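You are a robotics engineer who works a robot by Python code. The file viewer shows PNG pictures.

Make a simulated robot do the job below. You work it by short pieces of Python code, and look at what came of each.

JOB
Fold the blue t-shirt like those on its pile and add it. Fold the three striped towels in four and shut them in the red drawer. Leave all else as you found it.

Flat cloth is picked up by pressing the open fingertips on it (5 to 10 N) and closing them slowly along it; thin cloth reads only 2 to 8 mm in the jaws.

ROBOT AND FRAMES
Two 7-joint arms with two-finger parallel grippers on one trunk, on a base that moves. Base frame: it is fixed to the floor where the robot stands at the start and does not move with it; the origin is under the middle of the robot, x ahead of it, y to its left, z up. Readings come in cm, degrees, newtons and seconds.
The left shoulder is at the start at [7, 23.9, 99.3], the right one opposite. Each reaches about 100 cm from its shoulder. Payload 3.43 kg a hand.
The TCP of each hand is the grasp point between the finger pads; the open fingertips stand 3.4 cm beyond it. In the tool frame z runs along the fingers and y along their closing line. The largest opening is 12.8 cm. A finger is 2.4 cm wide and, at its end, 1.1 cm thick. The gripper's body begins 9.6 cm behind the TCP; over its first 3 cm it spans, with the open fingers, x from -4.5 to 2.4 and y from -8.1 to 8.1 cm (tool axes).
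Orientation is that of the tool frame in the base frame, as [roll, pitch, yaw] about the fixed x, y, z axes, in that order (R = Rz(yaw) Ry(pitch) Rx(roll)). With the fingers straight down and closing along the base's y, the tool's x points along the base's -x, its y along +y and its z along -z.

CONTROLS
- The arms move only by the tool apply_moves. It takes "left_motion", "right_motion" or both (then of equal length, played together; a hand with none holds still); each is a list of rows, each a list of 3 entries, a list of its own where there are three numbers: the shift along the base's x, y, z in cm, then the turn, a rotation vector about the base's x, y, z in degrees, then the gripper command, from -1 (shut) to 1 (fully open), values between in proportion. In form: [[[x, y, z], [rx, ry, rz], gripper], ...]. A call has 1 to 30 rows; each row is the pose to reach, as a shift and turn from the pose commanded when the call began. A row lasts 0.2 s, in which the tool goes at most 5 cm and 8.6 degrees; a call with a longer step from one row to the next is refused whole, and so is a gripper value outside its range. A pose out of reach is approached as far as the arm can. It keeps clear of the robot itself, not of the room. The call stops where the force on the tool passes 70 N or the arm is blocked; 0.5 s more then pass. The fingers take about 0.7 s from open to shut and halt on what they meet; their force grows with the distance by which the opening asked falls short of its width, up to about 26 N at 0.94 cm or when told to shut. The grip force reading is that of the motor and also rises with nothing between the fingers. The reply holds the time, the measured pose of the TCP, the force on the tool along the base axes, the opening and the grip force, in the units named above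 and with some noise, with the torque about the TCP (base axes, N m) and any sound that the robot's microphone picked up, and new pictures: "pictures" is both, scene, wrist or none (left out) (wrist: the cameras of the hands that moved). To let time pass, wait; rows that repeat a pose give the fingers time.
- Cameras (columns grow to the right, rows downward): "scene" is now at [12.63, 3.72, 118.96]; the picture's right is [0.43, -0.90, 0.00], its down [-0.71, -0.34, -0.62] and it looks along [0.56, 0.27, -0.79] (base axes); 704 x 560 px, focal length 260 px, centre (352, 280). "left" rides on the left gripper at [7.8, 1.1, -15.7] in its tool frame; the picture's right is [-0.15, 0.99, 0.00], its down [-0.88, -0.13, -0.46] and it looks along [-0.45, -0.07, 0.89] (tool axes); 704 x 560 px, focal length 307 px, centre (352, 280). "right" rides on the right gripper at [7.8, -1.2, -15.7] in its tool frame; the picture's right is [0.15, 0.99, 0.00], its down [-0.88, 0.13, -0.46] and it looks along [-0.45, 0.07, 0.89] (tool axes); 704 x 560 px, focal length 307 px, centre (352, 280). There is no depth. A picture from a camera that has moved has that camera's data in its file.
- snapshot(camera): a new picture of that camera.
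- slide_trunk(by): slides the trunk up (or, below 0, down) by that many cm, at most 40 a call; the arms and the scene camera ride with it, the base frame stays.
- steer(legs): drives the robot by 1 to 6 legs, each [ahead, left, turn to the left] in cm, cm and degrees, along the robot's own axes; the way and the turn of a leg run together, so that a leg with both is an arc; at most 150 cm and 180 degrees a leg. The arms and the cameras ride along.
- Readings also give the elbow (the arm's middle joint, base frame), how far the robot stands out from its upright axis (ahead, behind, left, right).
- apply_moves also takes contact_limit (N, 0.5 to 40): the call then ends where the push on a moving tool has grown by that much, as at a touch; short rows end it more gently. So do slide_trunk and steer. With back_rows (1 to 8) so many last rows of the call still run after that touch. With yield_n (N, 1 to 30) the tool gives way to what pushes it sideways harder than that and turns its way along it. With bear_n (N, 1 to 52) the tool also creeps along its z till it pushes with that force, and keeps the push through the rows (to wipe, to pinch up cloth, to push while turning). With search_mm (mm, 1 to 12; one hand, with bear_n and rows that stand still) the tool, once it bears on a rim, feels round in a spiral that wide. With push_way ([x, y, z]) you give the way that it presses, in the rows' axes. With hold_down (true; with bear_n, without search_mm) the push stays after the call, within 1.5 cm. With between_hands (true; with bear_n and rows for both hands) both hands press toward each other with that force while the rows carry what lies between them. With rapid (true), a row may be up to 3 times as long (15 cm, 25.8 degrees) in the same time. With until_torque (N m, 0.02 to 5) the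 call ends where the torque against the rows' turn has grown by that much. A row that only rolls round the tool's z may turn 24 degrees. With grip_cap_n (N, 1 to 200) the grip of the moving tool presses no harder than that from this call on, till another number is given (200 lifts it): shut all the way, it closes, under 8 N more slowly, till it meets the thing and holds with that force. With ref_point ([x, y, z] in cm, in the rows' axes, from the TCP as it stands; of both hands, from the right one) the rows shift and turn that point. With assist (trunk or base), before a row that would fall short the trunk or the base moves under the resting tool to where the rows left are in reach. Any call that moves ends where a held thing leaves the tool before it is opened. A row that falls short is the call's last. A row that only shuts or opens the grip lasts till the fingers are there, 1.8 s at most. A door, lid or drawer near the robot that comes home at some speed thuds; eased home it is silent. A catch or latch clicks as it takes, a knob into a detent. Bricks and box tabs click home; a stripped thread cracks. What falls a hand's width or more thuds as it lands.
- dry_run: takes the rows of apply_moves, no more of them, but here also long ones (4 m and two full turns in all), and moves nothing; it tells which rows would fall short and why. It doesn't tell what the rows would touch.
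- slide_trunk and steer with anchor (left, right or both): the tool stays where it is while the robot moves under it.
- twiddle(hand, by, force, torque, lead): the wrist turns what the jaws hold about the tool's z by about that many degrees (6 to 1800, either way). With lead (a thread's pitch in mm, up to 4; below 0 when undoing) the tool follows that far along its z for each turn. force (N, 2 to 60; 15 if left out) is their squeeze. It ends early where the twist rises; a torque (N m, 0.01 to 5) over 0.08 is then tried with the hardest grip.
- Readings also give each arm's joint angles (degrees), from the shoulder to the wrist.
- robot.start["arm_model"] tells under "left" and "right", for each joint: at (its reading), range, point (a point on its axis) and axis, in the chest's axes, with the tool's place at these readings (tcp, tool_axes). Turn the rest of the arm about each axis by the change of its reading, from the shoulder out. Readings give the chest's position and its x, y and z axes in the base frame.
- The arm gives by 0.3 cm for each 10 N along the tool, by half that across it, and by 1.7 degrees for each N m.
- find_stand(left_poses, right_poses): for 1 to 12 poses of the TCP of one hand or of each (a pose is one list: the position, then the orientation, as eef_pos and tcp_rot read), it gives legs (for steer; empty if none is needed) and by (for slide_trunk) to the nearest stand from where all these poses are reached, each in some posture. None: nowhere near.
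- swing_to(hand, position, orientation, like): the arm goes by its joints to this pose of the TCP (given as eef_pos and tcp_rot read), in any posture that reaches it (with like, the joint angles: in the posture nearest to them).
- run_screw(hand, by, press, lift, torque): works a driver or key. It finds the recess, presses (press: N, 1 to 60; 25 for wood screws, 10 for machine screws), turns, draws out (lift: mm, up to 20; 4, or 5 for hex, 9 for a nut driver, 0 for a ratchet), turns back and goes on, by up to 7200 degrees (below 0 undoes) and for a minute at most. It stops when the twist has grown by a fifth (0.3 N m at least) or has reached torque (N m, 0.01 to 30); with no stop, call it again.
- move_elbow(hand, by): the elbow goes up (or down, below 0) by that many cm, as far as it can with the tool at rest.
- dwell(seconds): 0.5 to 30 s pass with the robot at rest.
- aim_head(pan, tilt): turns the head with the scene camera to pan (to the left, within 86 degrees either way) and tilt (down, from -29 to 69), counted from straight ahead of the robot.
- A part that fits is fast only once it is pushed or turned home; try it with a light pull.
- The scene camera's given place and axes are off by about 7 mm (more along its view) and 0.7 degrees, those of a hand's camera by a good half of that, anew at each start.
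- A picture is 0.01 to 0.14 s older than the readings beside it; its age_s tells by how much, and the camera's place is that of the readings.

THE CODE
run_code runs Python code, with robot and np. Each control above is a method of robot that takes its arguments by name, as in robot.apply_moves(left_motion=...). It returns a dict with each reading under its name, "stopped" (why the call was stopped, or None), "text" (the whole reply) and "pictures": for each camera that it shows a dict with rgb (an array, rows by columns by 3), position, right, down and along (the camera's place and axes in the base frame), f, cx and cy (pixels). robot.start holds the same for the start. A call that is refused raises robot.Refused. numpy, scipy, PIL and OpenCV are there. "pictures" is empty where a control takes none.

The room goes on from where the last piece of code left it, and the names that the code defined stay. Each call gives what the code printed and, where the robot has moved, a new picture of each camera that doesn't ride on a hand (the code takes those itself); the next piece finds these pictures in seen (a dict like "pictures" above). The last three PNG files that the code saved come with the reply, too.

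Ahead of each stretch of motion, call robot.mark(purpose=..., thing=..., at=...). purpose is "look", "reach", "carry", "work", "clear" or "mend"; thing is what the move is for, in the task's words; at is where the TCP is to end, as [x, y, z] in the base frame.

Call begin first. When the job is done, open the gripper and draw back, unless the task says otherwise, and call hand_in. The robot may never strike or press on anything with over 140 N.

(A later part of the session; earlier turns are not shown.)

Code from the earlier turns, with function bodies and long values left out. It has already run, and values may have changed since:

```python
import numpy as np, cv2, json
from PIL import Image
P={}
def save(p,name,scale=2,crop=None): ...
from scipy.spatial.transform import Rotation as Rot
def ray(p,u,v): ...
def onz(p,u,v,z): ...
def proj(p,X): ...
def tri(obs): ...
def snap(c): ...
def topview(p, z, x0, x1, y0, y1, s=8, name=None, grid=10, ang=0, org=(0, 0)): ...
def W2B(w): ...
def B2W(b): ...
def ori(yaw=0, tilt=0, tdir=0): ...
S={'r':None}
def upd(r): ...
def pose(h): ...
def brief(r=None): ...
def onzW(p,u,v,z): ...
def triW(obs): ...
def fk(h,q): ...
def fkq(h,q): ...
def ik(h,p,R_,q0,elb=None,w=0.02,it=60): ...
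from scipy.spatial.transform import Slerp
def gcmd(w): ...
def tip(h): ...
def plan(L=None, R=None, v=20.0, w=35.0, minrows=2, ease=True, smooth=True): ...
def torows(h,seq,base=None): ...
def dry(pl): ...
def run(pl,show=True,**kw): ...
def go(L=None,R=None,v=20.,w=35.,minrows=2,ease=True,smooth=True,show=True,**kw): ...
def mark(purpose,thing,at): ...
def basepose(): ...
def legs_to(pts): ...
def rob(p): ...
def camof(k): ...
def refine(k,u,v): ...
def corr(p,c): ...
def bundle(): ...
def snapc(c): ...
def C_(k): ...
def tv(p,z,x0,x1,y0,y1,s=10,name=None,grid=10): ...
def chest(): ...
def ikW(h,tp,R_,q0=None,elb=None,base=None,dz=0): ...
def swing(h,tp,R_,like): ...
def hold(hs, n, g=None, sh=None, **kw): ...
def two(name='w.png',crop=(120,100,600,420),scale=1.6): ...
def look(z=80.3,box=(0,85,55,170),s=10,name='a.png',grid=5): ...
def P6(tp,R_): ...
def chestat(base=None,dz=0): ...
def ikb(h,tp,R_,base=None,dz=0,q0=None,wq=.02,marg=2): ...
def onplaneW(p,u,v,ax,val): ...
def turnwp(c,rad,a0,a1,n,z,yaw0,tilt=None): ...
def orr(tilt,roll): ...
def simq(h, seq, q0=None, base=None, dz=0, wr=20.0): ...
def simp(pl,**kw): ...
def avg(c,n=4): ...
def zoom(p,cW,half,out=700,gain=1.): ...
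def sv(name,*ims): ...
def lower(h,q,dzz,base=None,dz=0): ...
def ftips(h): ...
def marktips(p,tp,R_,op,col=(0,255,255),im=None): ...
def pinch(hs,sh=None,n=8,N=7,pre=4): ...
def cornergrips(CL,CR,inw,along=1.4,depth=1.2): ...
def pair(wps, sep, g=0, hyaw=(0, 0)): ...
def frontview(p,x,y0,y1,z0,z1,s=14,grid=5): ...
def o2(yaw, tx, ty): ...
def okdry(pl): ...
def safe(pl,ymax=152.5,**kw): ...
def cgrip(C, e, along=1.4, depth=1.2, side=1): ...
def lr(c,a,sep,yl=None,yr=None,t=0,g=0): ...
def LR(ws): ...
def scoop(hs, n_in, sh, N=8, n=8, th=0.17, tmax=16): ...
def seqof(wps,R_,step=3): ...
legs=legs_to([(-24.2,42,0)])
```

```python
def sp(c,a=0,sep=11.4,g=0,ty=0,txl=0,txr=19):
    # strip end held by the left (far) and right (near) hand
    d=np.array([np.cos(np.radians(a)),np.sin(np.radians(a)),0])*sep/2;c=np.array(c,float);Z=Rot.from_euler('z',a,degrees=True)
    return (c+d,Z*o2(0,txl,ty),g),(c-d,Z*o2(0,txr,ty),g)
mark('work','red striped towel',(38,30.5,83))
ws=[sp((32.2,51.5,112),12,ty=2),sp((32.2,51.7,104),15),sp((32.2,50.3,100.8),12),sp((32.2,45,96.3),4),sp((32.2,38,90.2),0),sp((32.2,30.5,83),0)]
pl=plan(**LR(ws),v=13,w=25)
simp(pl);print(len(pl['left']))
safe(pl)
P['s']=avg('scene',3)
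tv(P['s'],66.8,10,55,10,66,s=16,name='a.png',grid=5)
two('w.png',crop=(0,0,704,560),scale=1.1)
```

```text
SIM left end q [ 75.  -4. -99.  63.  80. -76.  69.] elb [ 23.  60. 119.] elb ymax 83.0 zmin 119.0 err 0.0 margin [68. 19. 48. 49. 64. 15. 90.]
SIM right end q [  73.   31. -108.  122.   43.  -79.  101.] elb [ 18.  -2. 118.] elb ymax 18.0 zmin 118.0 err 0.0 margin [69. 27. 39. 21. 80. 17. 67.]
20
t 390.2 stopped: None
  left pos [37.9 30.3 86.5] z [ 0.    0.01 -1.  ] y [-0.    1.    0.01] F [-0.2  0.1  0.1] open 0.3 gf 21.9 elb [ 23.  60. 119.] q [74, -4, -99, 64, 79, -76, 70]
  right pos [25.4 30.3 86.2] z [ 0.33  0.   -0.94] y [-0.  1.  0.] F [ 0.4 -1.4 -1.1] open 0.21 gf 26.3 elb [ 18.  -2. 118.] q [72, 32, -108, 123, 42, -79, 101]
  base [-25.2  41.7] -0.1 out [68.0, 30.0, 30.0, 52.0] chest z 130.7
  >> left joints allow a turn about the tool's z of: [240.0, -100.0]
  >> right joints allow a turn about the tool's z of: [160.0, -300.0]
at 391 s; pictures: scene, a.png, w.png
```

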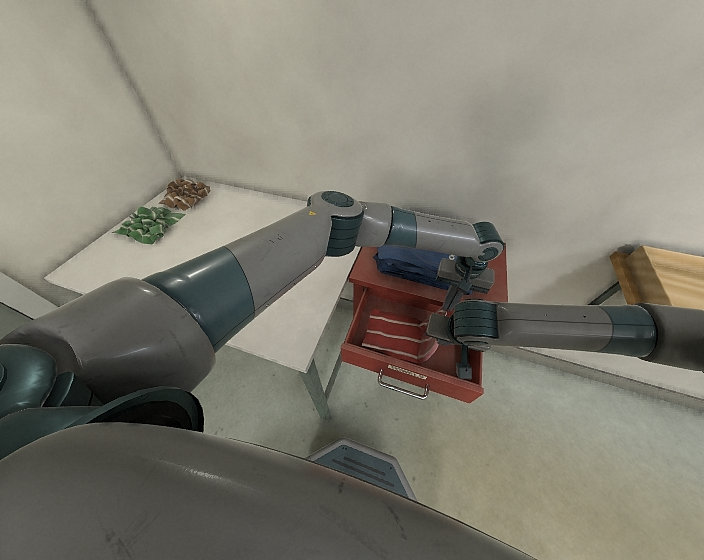

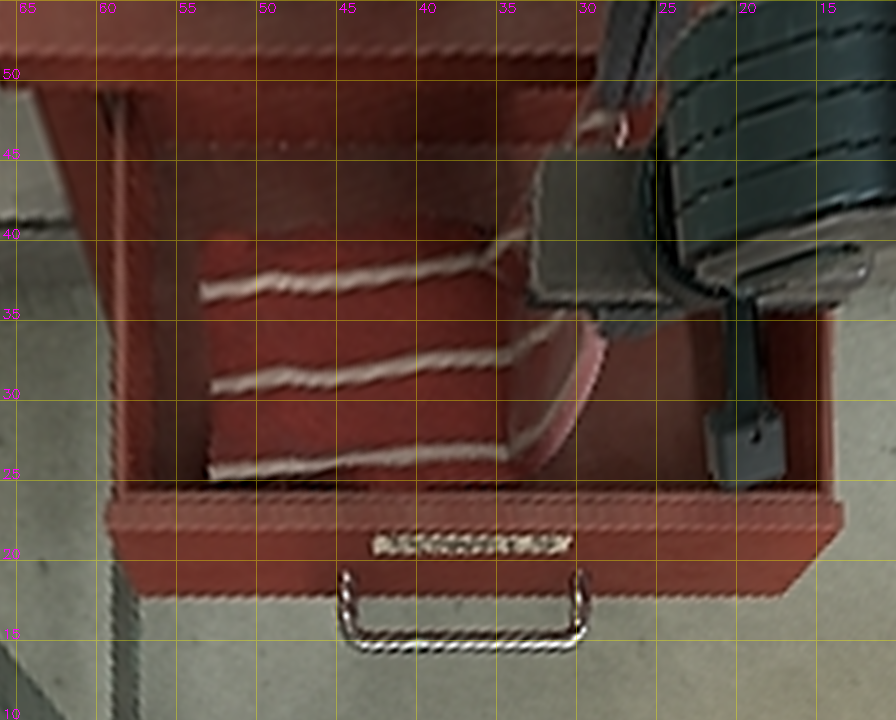

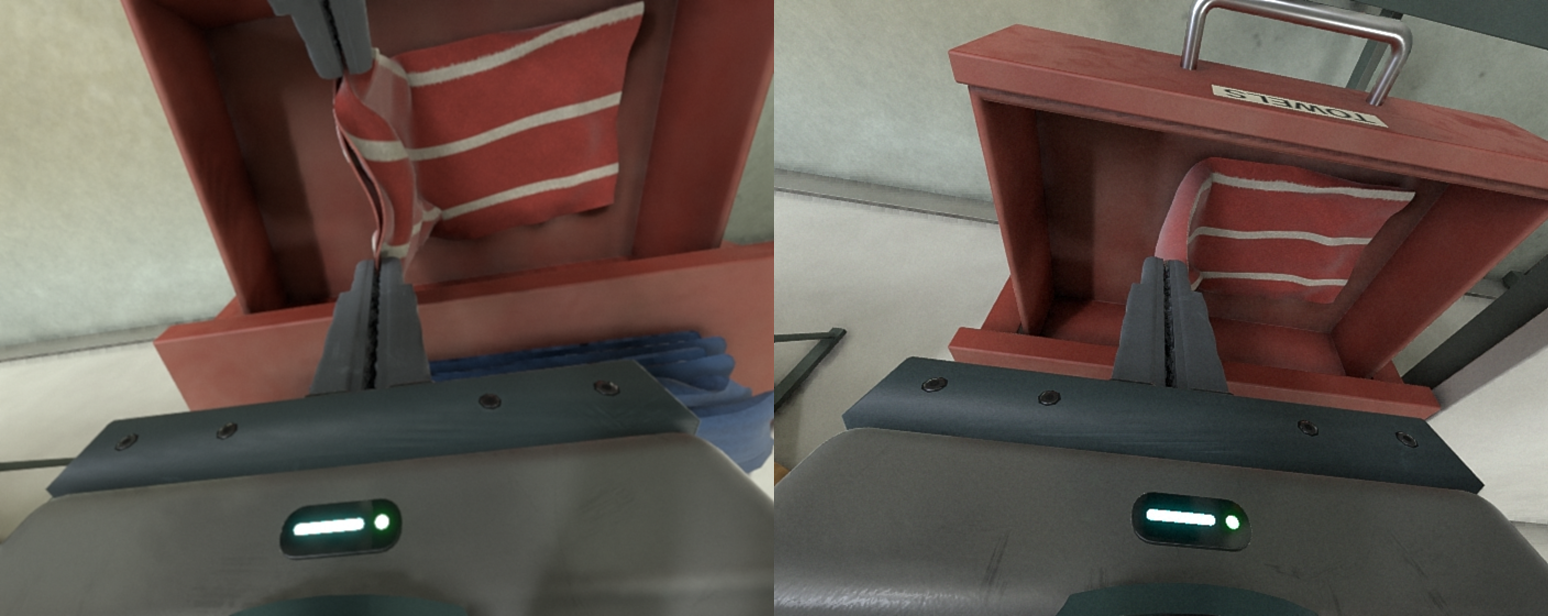

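```python
mark('work','red striped towel',(37.7,50.3,69.2))
ws=[sp((32.2,36,82),0),sp((32.1,44,77),1,ty=-4),sp((32.0,50.3,69.2),2,ty=-8)]
pl=plan(**LR(ws),v=12,w=25)
safe(pl,show=False,contact_limit=None) if False else safe(pl,show=False)
print(S['r']['left_force'],S['r']['right_force'])
mark('clear','red striped towel',(37.7,51,84))
ws=[sp((32.0,50.7,69.3),2,ty=-8,g=2.6),sp((32.0,51.2,73),2,ty=-5,g=2.8),sp((31.5,50,84),2,ty=0,g=3.6)]
pl=plan(**LR(ws),v=12,w=25,smooth=False)
safe(pl)
P['s']=avg('scene',3)
tv(P['s'],68,10,55,10,66,s=16,name='a.png',grid=5)
two('w.png',crop=(0,0,704,560),scale=1.1)
```

```text
[-0.7, 0.0, 0.7] [0.0, -1.8, -0.7]
t 398.1 stopped: None
  left pos [37.2 50.  87.3] z [-0. -0. -1.] y [-0.04  1.   -0.  ] F [-0.  -0.4 -0.3] open 3.6 gf 0.0 elb [ 22.  79. 121.] q [77, 22, -100, 88, 78, -75, 70]
  right pos [24.7 49.7 87.2] z [ 0.32  0.01 -0.95] y [-0.03  1.   -0.  ] F [ 0.3 -1.6 -1.5] open 3.6 gf 0.0 elb [ 22.  17. 115.] q [70, 6, -103, 107, 48, -87, 105]
  base [-25.2  41.7] -0.1 out [67.0, 30.0, 45.0, 32.0] chest z 130.58
  >> left joints allow a turn about the tool's z of: [240.0, -100.0]
  >> right joints allow a turn about the tool's z of: [120.0, -310.0]
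at 398 s; pictures: scene, a.png, w.png
```

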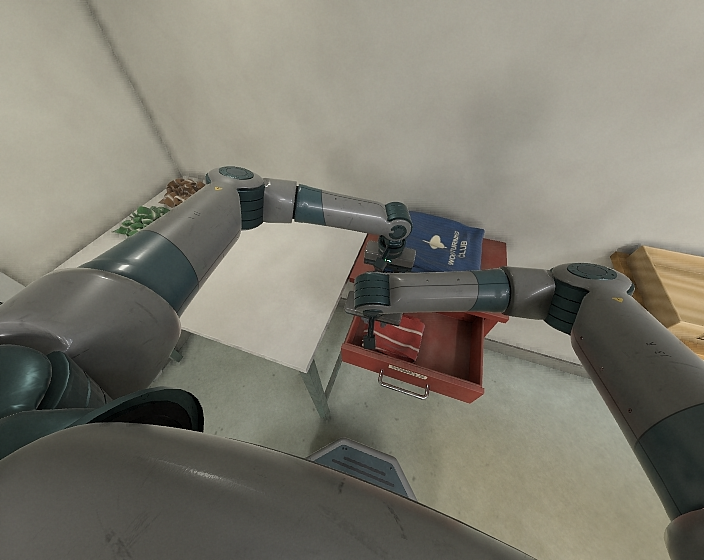

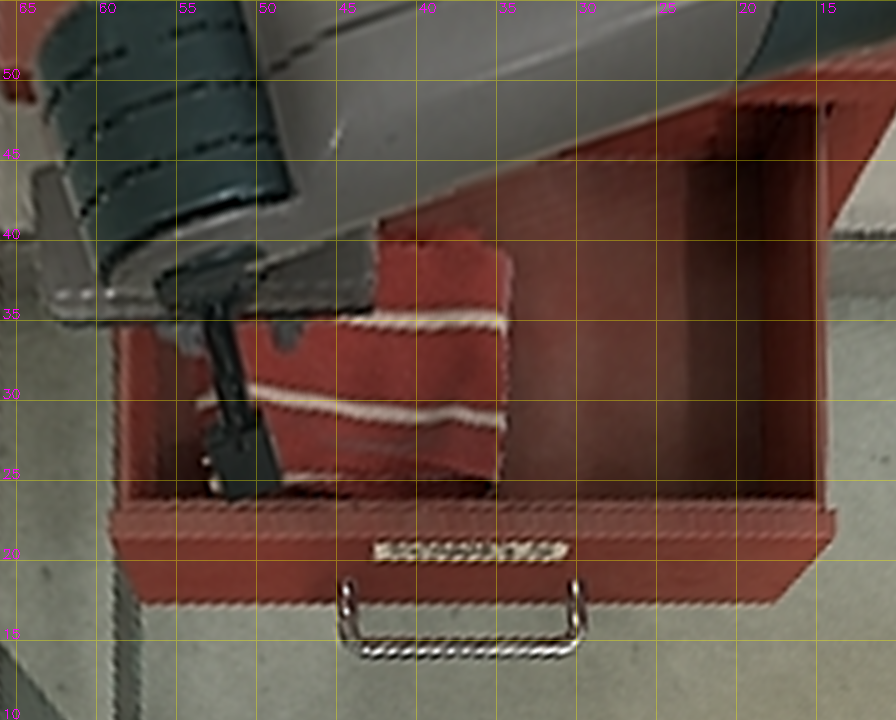

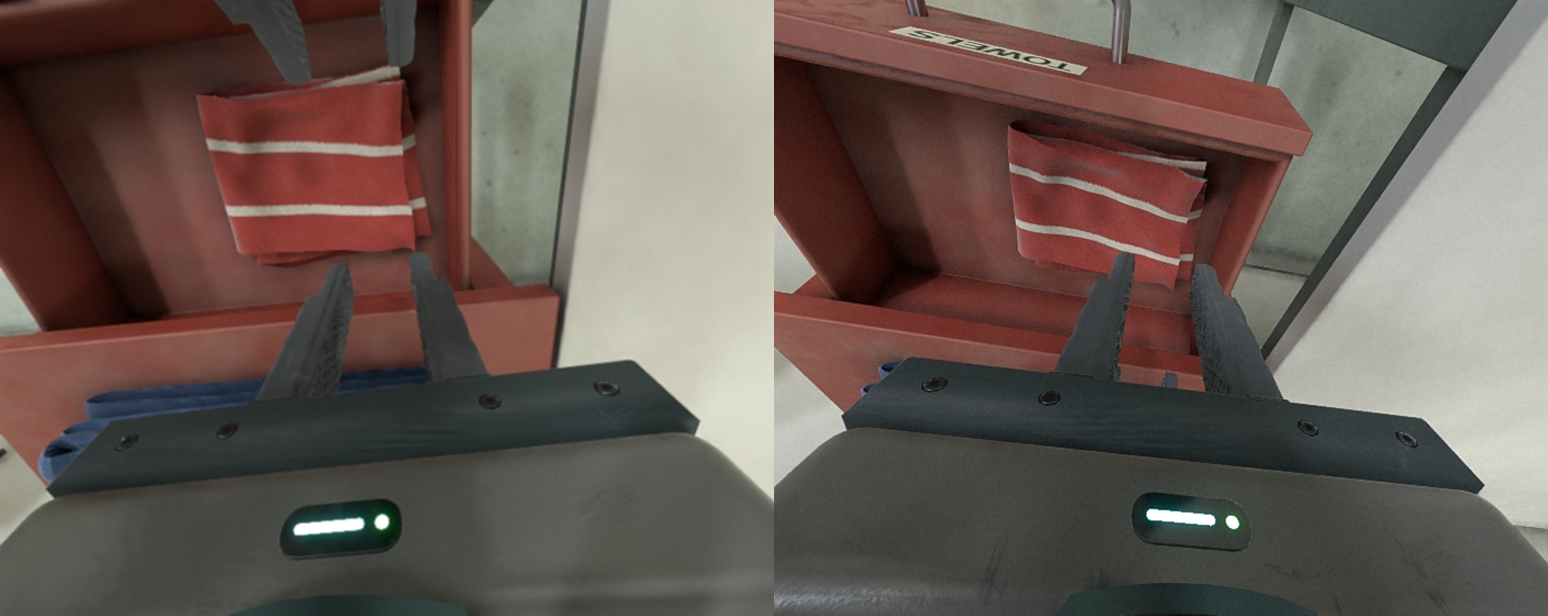

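```python
def L_(u,v,s=1.1): return (P['l'],u/s,v/s)
def R_w(u,v,s=1.1): return (P['r'],(u-774)/s,v/s)
for a,b in [((197,96),(1008,123)),((207,145),(1009,166)),((227,211),(1016,225)),((402,150),(1186,220)),((411,209),(1179,262)),((415,250),(1175,290)),((414,140),(1201,213)),((426,203),(1193,257))]:
    print(triW([L_(*a),R_w(*b)]))
tv(P['l'],68.3,20,46,28,58,s=26,name='l.png',grid=2)
```

```text
(array([24.6, 35.1, 68.7]), [0.1, 0.1])
(array([28.4, 34.7, 68.9]), [0.09, 0.09])
(array([34.2, 35. , 69.8]), [0.14, 0.14])
(array([30.8, 52.3, 68.4]), [0.11, 0.11])
(array([36.2, 52.8, 68.6]), [0.09, 0.09])
(array([40.3, 53. , 69. ]), [0.08, 0.08])
(array([30.1, 53.7, 67.7]), [0.01, 0.01])
(array([36. , 54.4, 67.4]), [0.09, 0.09])
at 398 s; pictures: l.png
```

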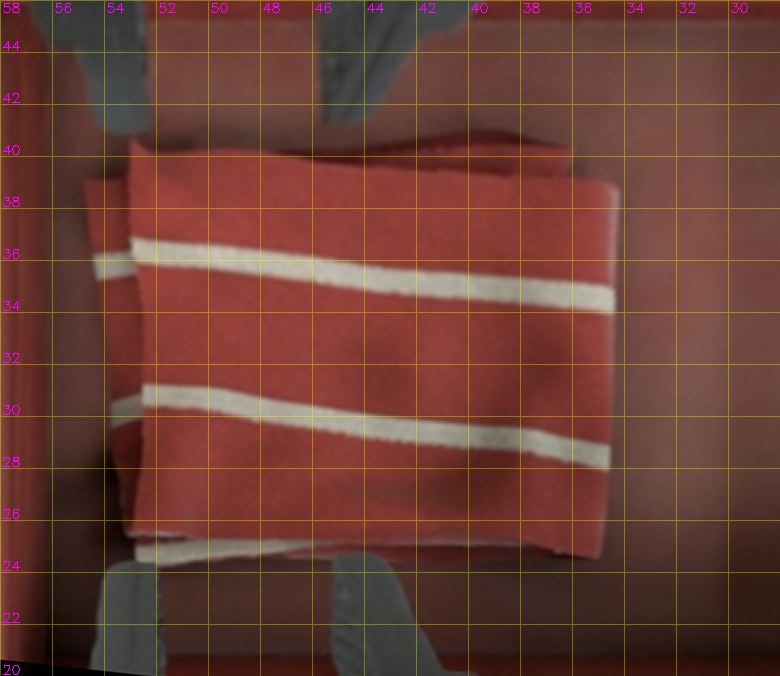

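```python
def seq2(wps,step=3):
    # wps: (tip,Rot)
    out=[]
    for (a,Ra),(b,Rb) in zip(wps[:-1],wps[1:]):
        a=np.array(a,float);b=np.array(b,float);n=int(max(np.ceil(np.linalg.norm(b-a)/step),np.degrees((Rb*Ra.inv()).magnitude())/7,1));sl=Slerp([0,1],Rot.concatenate([Ra,Rb]))
        out+=[(a+(b-a)*(i+1)/n,sl((i+1)/n),0) for i in range(n)]
    return out
b0=basepose()[0];t0=tip('left')
for b in [(-16,94),(-18,96),(-16,98),(-20,94),(-22,96)]:
    st=t0+np.r_[np.array(b)-b0,0]
    for yaw in (0,90,-90):
        print(b,yaw,end=' ')
        simp({'left':seq2([(st,pose('left')[1]),((50,135,90),ori(yaw)),((50.5,142,80.2),ori(yaw))])},base=(*b,0))
```

```text
(-16, 94) 0 SIM left end q [ 73.  50. -99.  66.  88. -65.  18.] elb [ 20. 148. 121.] elb ymax 149.0 zmin 121.0 err 0.0 margin [ 88.  48.  47.  54.  76.  40. 104.]
(-16, 94) 90 SIM left end q [ 70.  50. -94.  66.  86. -68. 108.] elb [ 20. 148. 120.] elb ymax 149.0 zmin 120.0 err 0.0 margin [91. 48. 48. 54. 78. 38. 51.]
(-16, 94) -90 SIM left end q [  75.   49. -103.   66.   91.  -64.  -72.] elb [ 21. 148. 122.] elb ymax 149.0 zmin 121.0 err 0.0 margin [ 86.  48.  44.  54.  73.  41. 100.]
(-18, 96) 0 SIM left end q [ 73.  46. -98.  63.  89. -66.  18.] elb [ 20. 148. 121.] elb ymax 149.0 zmin 121.0 err 0.0 margin [ 88.  48.  47.  55.  75.  40. 105.]
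(-18, 96) 90 SIM left end q [ 71.  46. -93.  63.  86. -68. 108.] elb [ 20. 148. 120.] elb ymax 149.0 zmin 120.0 err 0.0 margin [91. 48. 48. 55. 78. 37. 51.]
(-18, 96) -90 SIM left end q [  75.   46. -102.   63.   91.  -65.  -72.] elb [ 20. 148. 121.] elb ymax 149.0 zmin 121.0 err 0.0 margin [ 86.  48.  45.  55.  73.  41. 100.]
(-16, 98) 0 SIM left end q [ 73.  48. -99.  70.  86. -66.  24.] elb [ 21. 151. 121.] elb ymax 152.0 zmin 121.0 err 0.0 margin [ 88.  48.  47.  54.  78.  40. 104.]
(-16, 98) 90 SIM left end q [ 71.  48. -94.  70.  84. -68. 114.] elb [ 21. 152. 120.] elb ymax 152.0 zmin 120.0 err 0.0 margin [91. 48. 48. 54. 80. 37. 46.]
(-16, 98) -90 SIM left end q [  75.   48. -103.   70.   89.  -64.  -66.] elb [ 22. 151. 122.] elb ymax 152.0 zmin 121.0 err 0.0 margin [ 85.  48.  44.  54.  75.  41. 106.]
(-20, 94) 0 SIM left end q [ 73.  43. -97.  54.  91. -67.  11.] elb [ 19. 145. 120.] elb ymax 146.0 zmin 120.0 err 0.0 margin [ 88.  48.  47.  52.  73.  40. 105.]
(-20, 94) 90 SIM left end q [ 71.  43. -93.  54.  88. -69. 101.] elb [ 19. 145. 119.] elb ymax 146.0 zmin 119.0 err 0.0 margin [91. 48. 48. 52. 76. 37. 56.]
(-20, 94) -90 SIM left end q [  74.   43. -100.   54.   93.  -66.  -79.] elb [ 20. 145. 121.] elb ymax 146.0 zmin 121.0 err 0.0 margin [87. 48. 45. 52. 71. 41. 93.]
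(-22, 96) 0 SIM left end q [ 73.  39. -96.  49.  91. -68.  10.] elb [ 19. 144. 120.] elb ymax 146.0 zmin 120.0 err 0.0 margin [ 88.  48.  47.  47.  73.  39. 105.]
(-22, 96) 90 SIM left end q [ 71.  39. -92.  49.  88. -70. 100.] elb [ 19. 144. 119.] elb ymax 146.0 zmin 119.0 err 0.0 margin [91. 48. 48. 47. 76. 37. 57.]
(-22, 96) -90 SIM left end q [ 74.  39. -99.  49.  93. -67. -80.] elb [ 19. 144. 120.] elb ymax 146.0 zmin 120.0 err 0.0 margin [87. 47. 46. 47. 71. 41. 92.]
at 398 s; pictures: none, as the robot has not moved
```

```python
mark('reach','green striped towel',(50.5,142,80.2))
legs=legs_to([(-25.0,78,0),(-22,91,0)]);print(legs)
r=upd(robot.steer(legs=legs));brief()
P['s']=avg('scene',5)
tv(P['s'],80.8,25,80,128,166,s=18,name='a.png',grid=5)
two('w.png',crop=(0,0,704,560),scale=1.1)
```

```text
[[0.19, 36.28, 0.05], [3.0, 13.0, 0]]
t 402.0 stopped: None
  left pos [40.5 98.  87.4] z [-0. -0. -1.] y [-0.04  1.   -0.  ] F [-0.2 -0.9  0.2] open 3.6 gf 0.0 elb [ 25. 127. 121.] q [77, 22, -100, 88, 78, -75, 70]
  right pos [27.9 97.7 87.2] z [ 0.32  0.01 -0.95] y [-0.03  1.   -0.  ] F [ 0.7 -2.2 -0.9] open 3.6 gf 0.0 elb [ 25.  65. 115.] q [70, 6, -103, 107, 48, -87, 105]
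  base [-22.   89.5] -0.1 out [67.0, 30.0, 45.0, 32.0] chest z 130.59
at 402 s; pictures: scene, a.png, w.png
```

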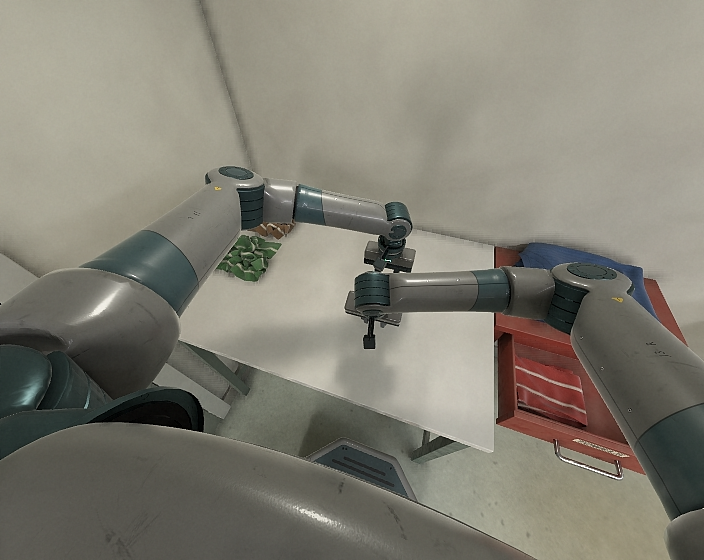

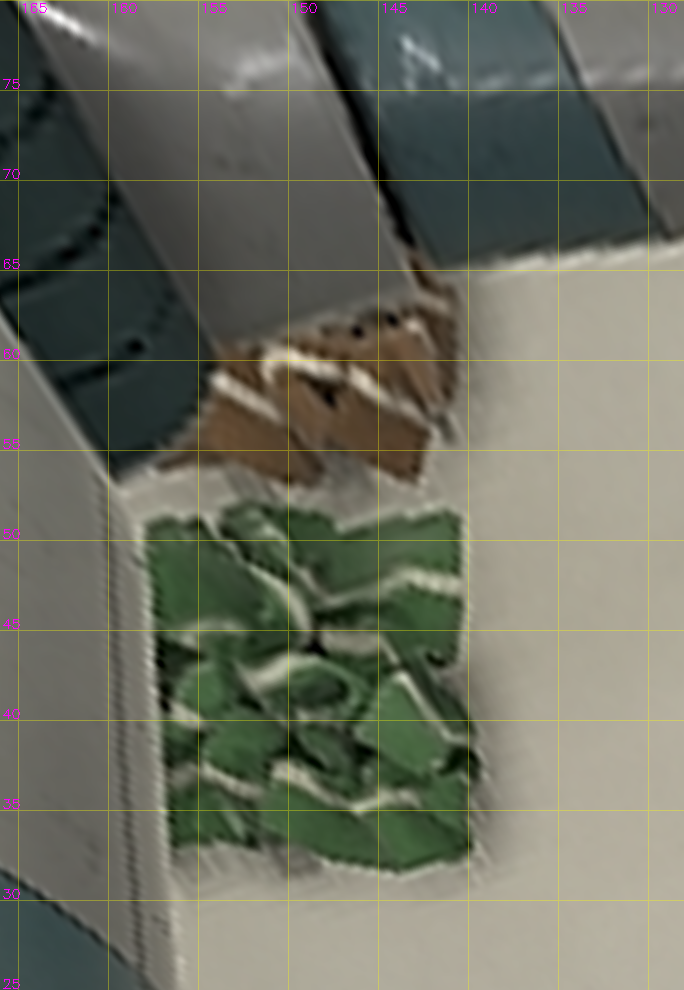

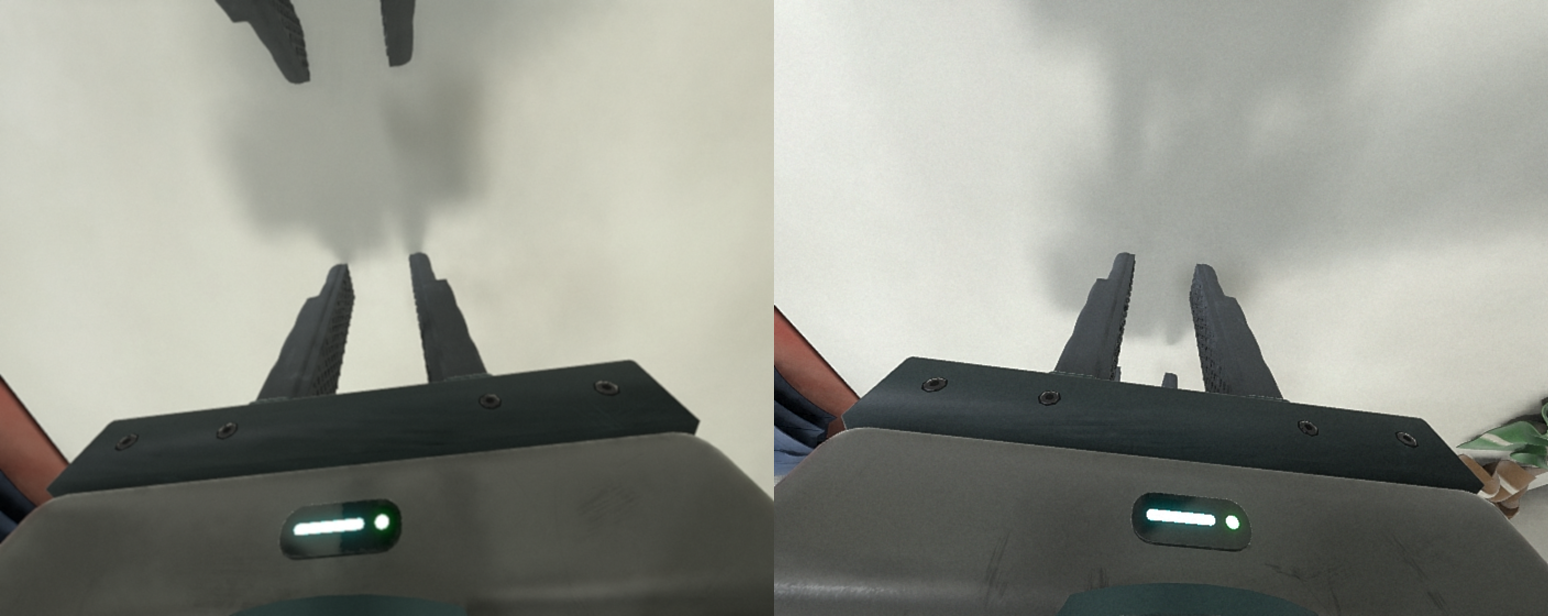

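```python
mark('reach','green striped towel corner',(50.2,141.8,80.2))
pl=plan(L=[((46,122,89),ori(0),3.6),((50.0,141.3,86.5),ori(0,2,90),3.6)],R=[((27,86,88),o2(10,8,0),3.6),((27,76,89),ori(20),3.6)],v=25)
simp(pl)
safe(pl)
P['l']=avg('left',4)
tv(P['l'],80.4,28,58,132,164,s=28,name='l.png',grid=2)
Image.fromarray(P['l']['rgb']).resize((1056,840)).save('w.png')
```

```text
SIM left end q [ 78.  45. -97.  52.  91. -73.   8.] elb [ 18. 141. 123.] elb ymax 142.0 zmin 121.0 err 0.0 margin [ 89.  47.  47.  50.  73.  40. 104.]
SIM right end q [  79.   35. -101.  119.   74.  -80.   66.] elb [ 22.  43. 123.] elb ymax 64.0 zmin 116.0 err 0.0 margin [91. 29. 45. 25. 90. 28. 68.]
t 405.1 stopped: None
  left pos [ 50.  141.3  89.9] z [-0.    0.03 -1.  ] y [-0.    1.    0.03] F [-0.8  0.4  0.2] open 3.6 gf 0.1 elb [ 17. 142. 123.] q [78, 45, -96, 53, 90, -73, 8]
  right pos [27.  76.  92.4] z [-0. -0. -1.] y [-0.34  0.94 -0.  ] F [ 0.3 -0.5  0.4] open 3.6 gf 0.0 elb [ 21.  43. 123.] q [79, 36, -101, 120, 74, -80, 66]
  base [-22.   89.5] -0.1 out [76.0, 30.0, 59.0, 54.0] chest z 130.53
  >> left joints allow a turn about the tool's z of: [180.0, -160.0]
  >> right joints allow a turn about the tool's z of: [110.0, -240.0]
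at 405 s; pictures: scene, l.png, w.png
```

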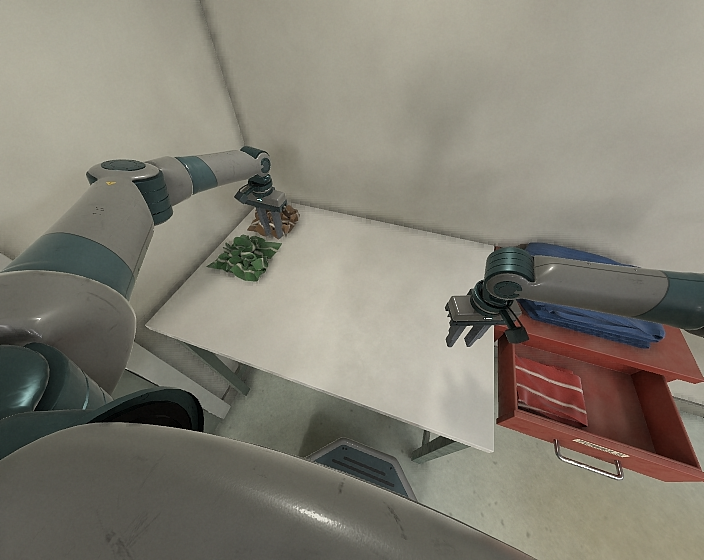

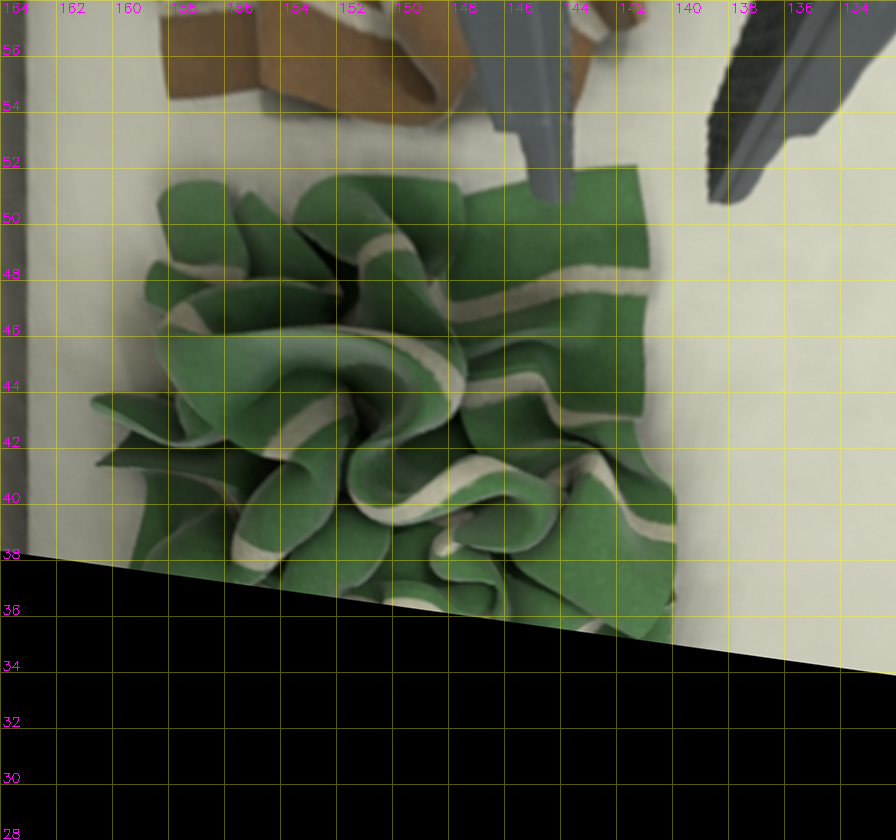

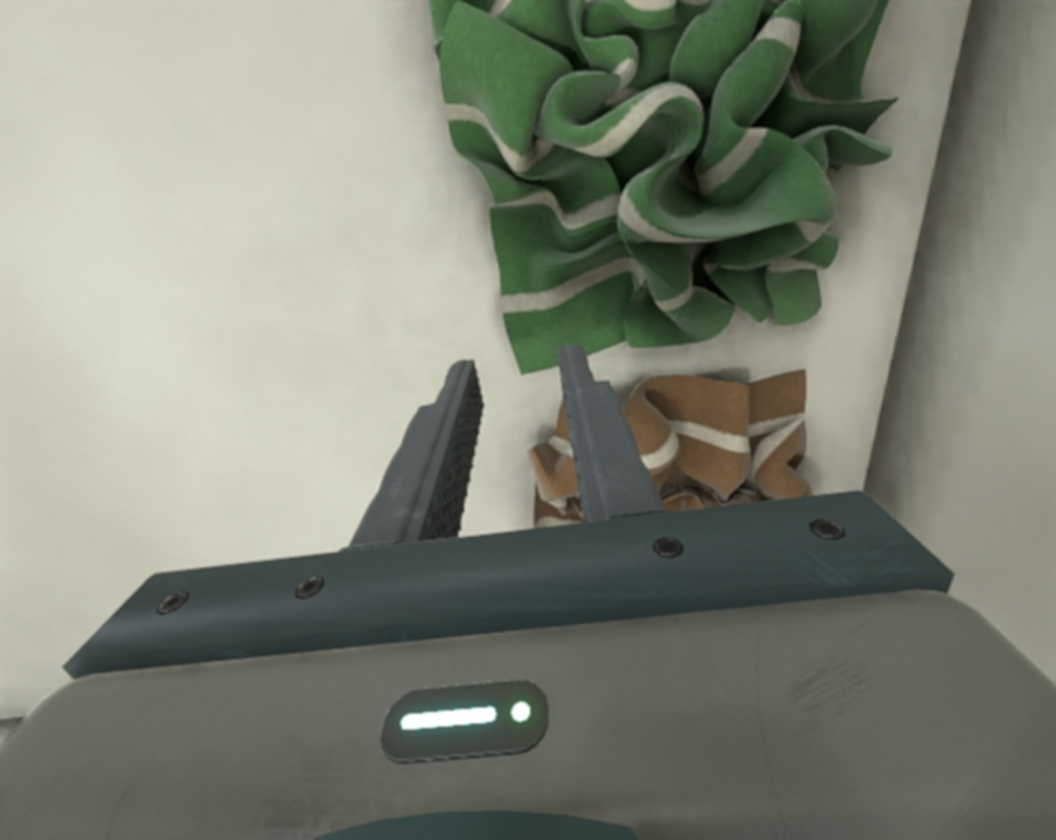

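```python
g,n,hd=cgrip((52.1,141.3),(-0.99,-0.11),side=-1);g[2]=80.9
pl=plan(L=[(g,ori(hd-90,2,hd),3.6)],v=12)
safe(pl,show=False)
r=pinch(['left'],sh={'left':n*1.3},N=7)
brief()
assert S['r']['left_gripper_opening']>0.12 if 'left_gripper_opening' in S['r'] else True
print([k for k in S['r'] if k.startswith('left')])
two('w.png')
```

```text
touch {'left': [50.49, 142.22, 80.12]} {'left': [-0.5, 0.0, 5.3]}
t 410.9 stopped: None
  left pos [ 50.5 143.3  83.6] z [ 0.    0.03 -1.  ] y [-0.11  0.99  0.03] F [-0.2 -2.1  6.1] open 0.24 gf 26.0 elb [ 19. 138. 119.] q [71, 40, -93, 38, 91, -69, 6]
  right pos [27.  76.  92.4] z [-0. -0. -1.] y [-0.34  0.94 -0.  ] F [ 0.1 -0.5  0.4] open 3.6 gf 0.0 elb [ 21.  43. 123.] q [79, 36, -101, 120, 74, -80, 66]
  base [-22.   89.5] -0.1 out [77.0, 30.0, 60.0, 54.0] chest z 130.53
  >> left joints allow a turn about the tool's z of: [170.0, -160.0]
['left_eef_pos', 'left_tcp_rot', 'left_force', 'left_mean force', 'left_torque', 'left_opening', 'left_grip_force', 'left_joint angles', 'left_elbow', "left joints allow a turn about the tool's z of"]
at 411 s; pictures: scene, w.png
```

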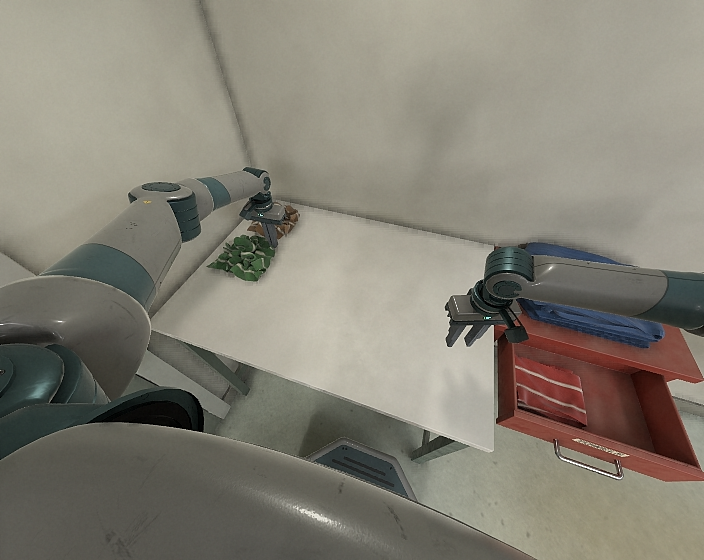

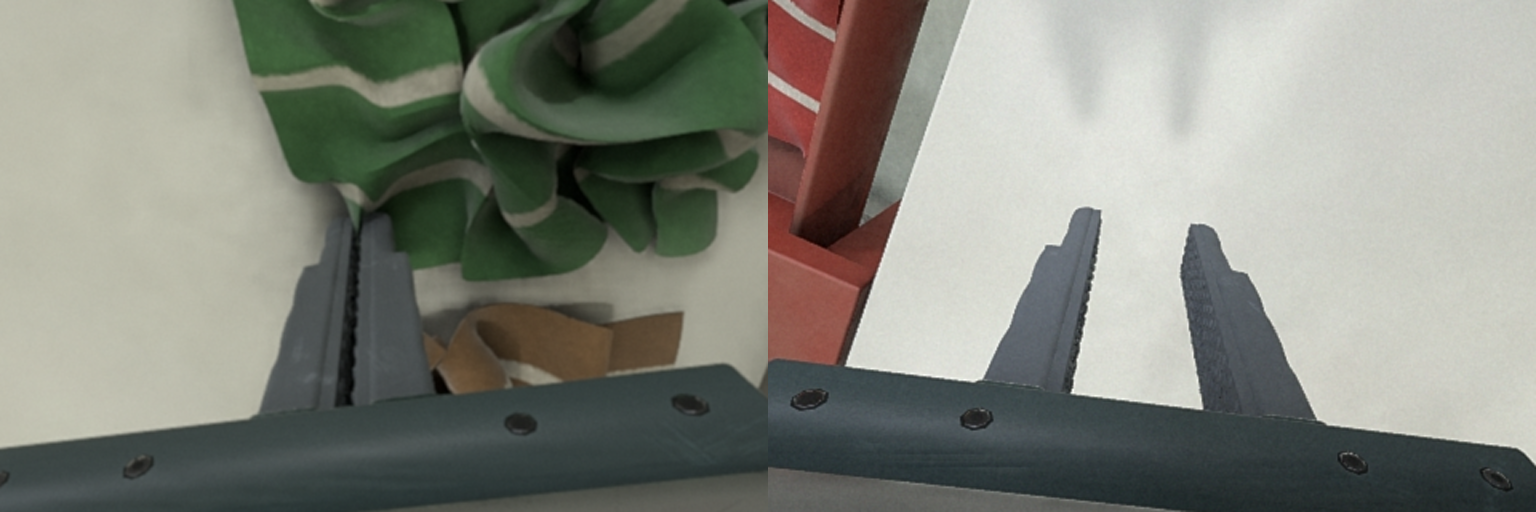

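```python
mark('work','green striped towel',(46,96,83))
pl=plan(L=[((48.5,134,82.5),ori(3),0),((45,116,83),ori(-3),0),((46,96,83),ori(-5),0)],v=18)
safe(pl)
P['s']=avg('scene',4)
tv(P['s'],80.6,5,80,75,166,s=11,name='a.png',grid=5)
two('w.png',crop=(0,0,704,560),scale=1.1)
```

```text
t 415.3 stopped: None
  left pos [45.9 96.1 86.2] z [ 0.    0.01 -1.  ] y [0.09 1.   0.01] F [-0.4  0.1  0.3] open 0.24 gf 26.2 elb [ 26. 122. 119.] q [75, 16, -97, 72, 79, -75, 54]
  right pos [27.  75.9 92.4] z [-0. -0. -1.] y [-0.34  0.94  0.  ] F [ 0.1 -0.3  0.5] open 3.6 gf 0.0 elb [ 21.  43. 123.] q [79, 36, -101, 120, 74, -80, 66]
  base [-22.   89.5] -0.1 out [73.0, 30.0, 40.0, 54.0] chest z 130.57
  >> left joints allow a turn about the tool's z of: [220.0, -120.0]
at 415 s; pictures: scene, a.png, w.png
```

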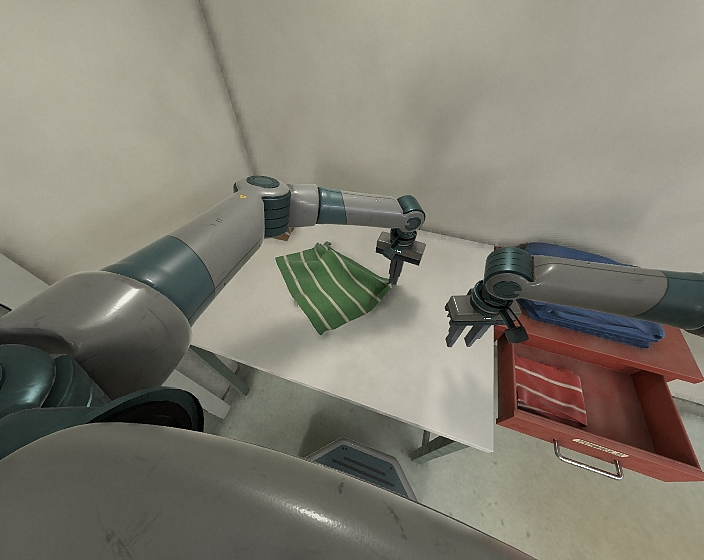

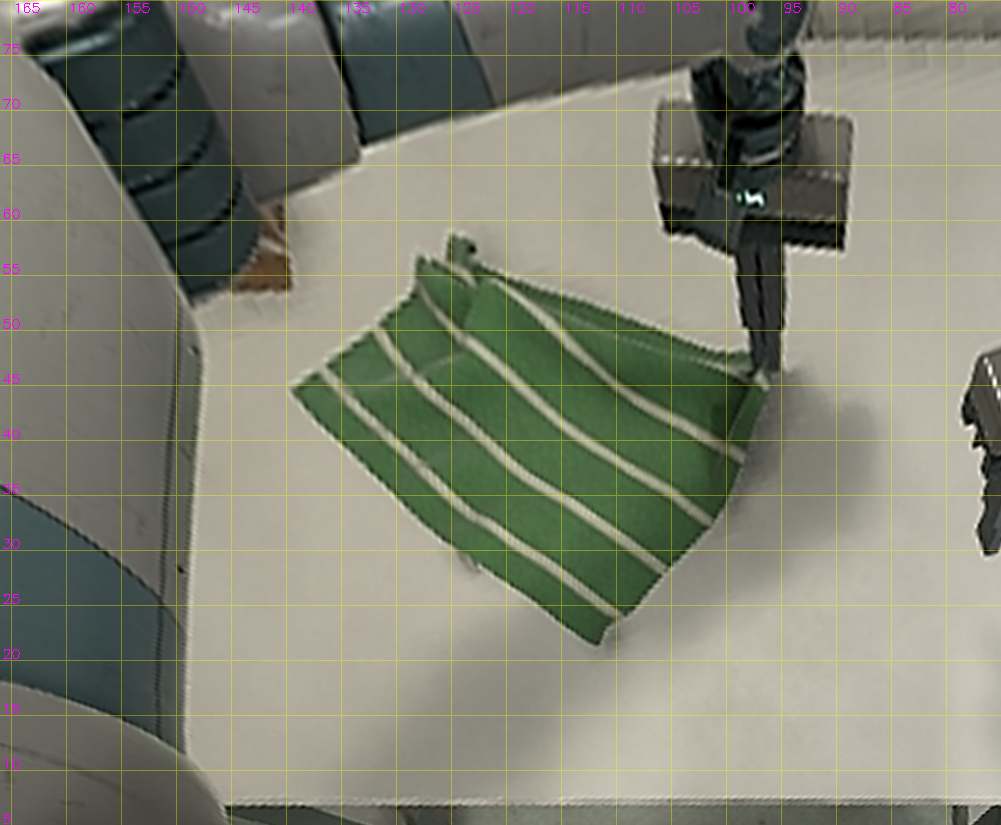

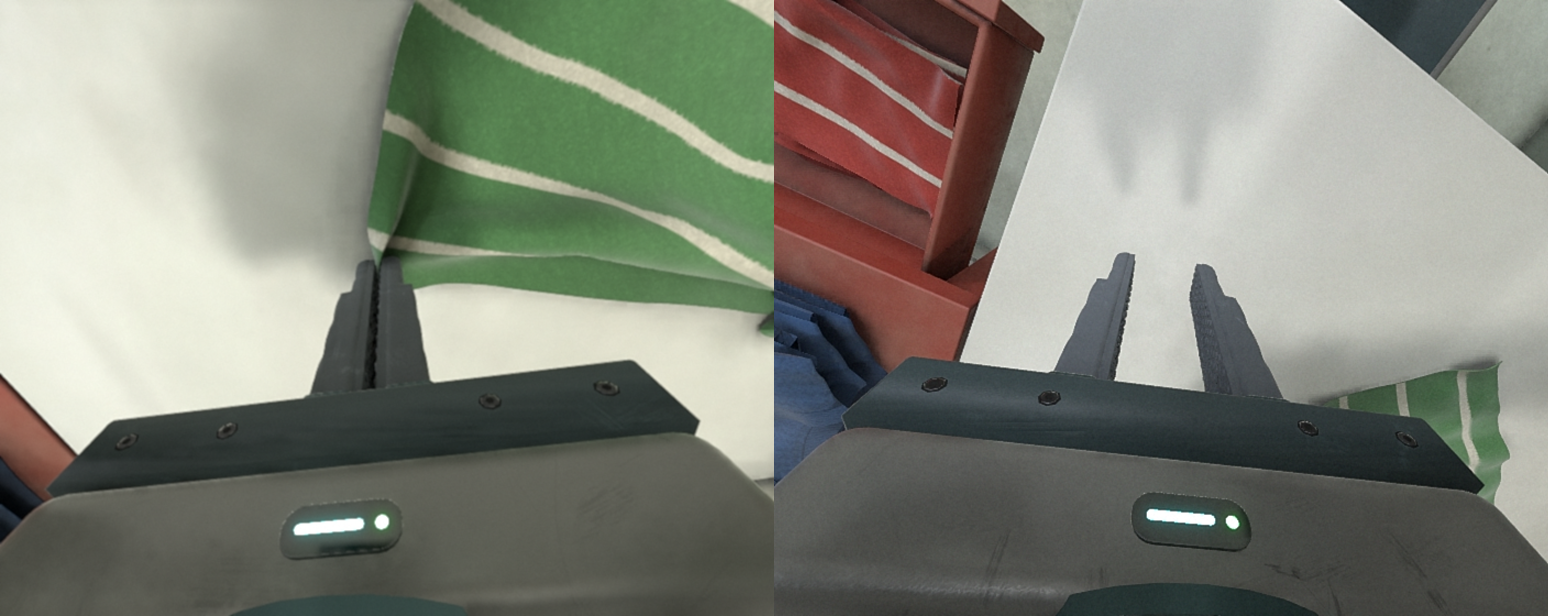

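```python
mark('reach','green striped towel near corner',(23.5,104,80.2))
pl=plan(L=[((47.5,90,83.5),ori(-10,18,-100),0),((49,86,83.5),ori(-12,32,-102),0)],R=[((24,88,89),ori(-10),3.6),((23.5,102.5,87),ori(-35,2,55),3.6)],v=16,w=35)
simp(pl);print(okdry(pl))
safe(pl)
P['r']=avg('right',4);P['s']=avg('scene',3)
tv(P['r'],80.3,12,38,90,116,s=30,name='r.png',grid=2)
two('w.png',crop=(0,0,704,560),scale=1.1)
```

```text
SIM left end q [ 66.  12. -80.  52.  99. -66.  19.] elb [ 25. 119. 114.] elb ymax 122.0 zmin 114.0 err 0.0 margin [ 95.  35.  51.  50.  65.  40. 120.]
SIM right end q [ 70.   1. -94. 100.  68. -88. 135.] elb [ 26.  68. 116.] elb ymax 68.0 zmin 116.0 err 0.0 margin [91. 24. 46. 25. 90. 27. 37.]
True
t 418.7 stopped: None
  left pos [49.4 87.8 86.3] z [-0.12 -0.52 -0.85] y [ 0.18  0.83 -0.53] F [-2.2  1.3 -1.5] open 0.27 gf 25.5 elb [ 25. 119. 114.] q [66, 12, -79, 52, 98, -67, 19]
  right pos [ 23.4 102.5  90.4] z [ 0.02  0.03 -1.  ] y [0.57 0.82 0.04] F [ 0.2 -0.6  0.2] open 3.6 gf 0.0 elb [ 25.  68. 116.] q [70, 1, -94, 101, 68, -88, 135]
  base [-22.   89.5] -0.1 out [80.0, 30.0, 38.0, 30.0] chest z 130.6
  >> left joints allow a turn about the tool's z of: [190.0, -160.0]
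  >> right joints allow a turn about the tool's z of: [50.0, -310.0]
at 419 s; pictures: scene, r.png, w.png
```

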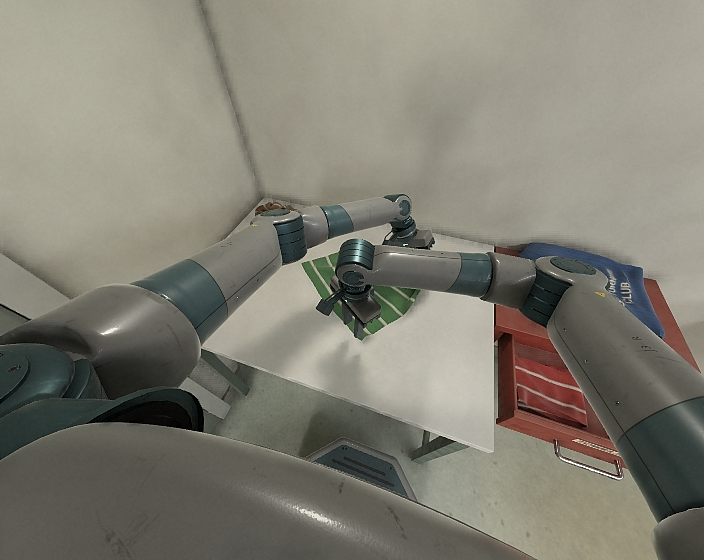

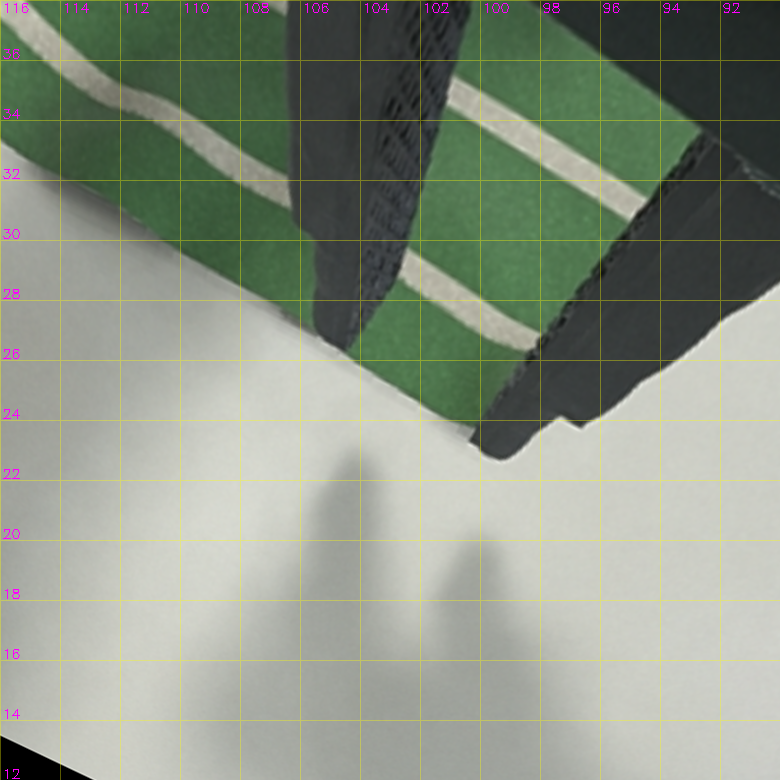

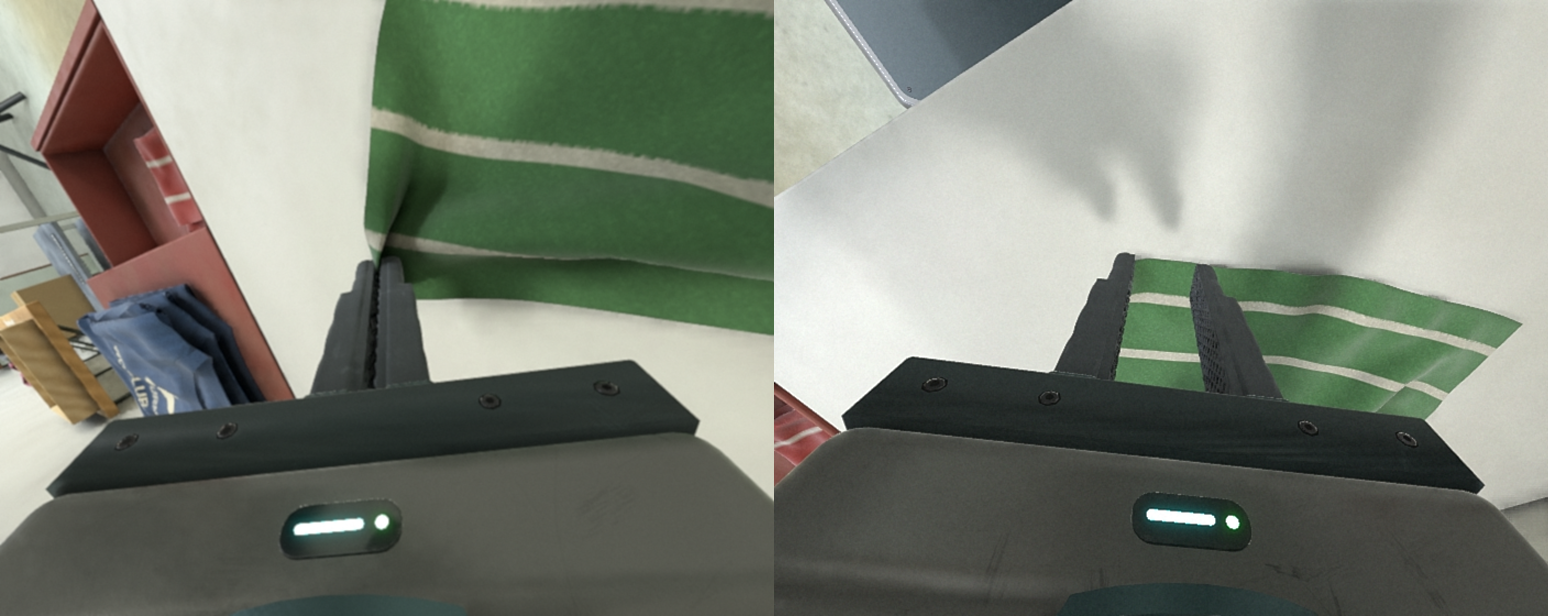

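```python
P['s']=avg('scene',6)
tv(P['s'],80.3,12,38,90,116,s=30,name='a.png',grid=2)
```

```text
at 419 s; pictures: a.png
```

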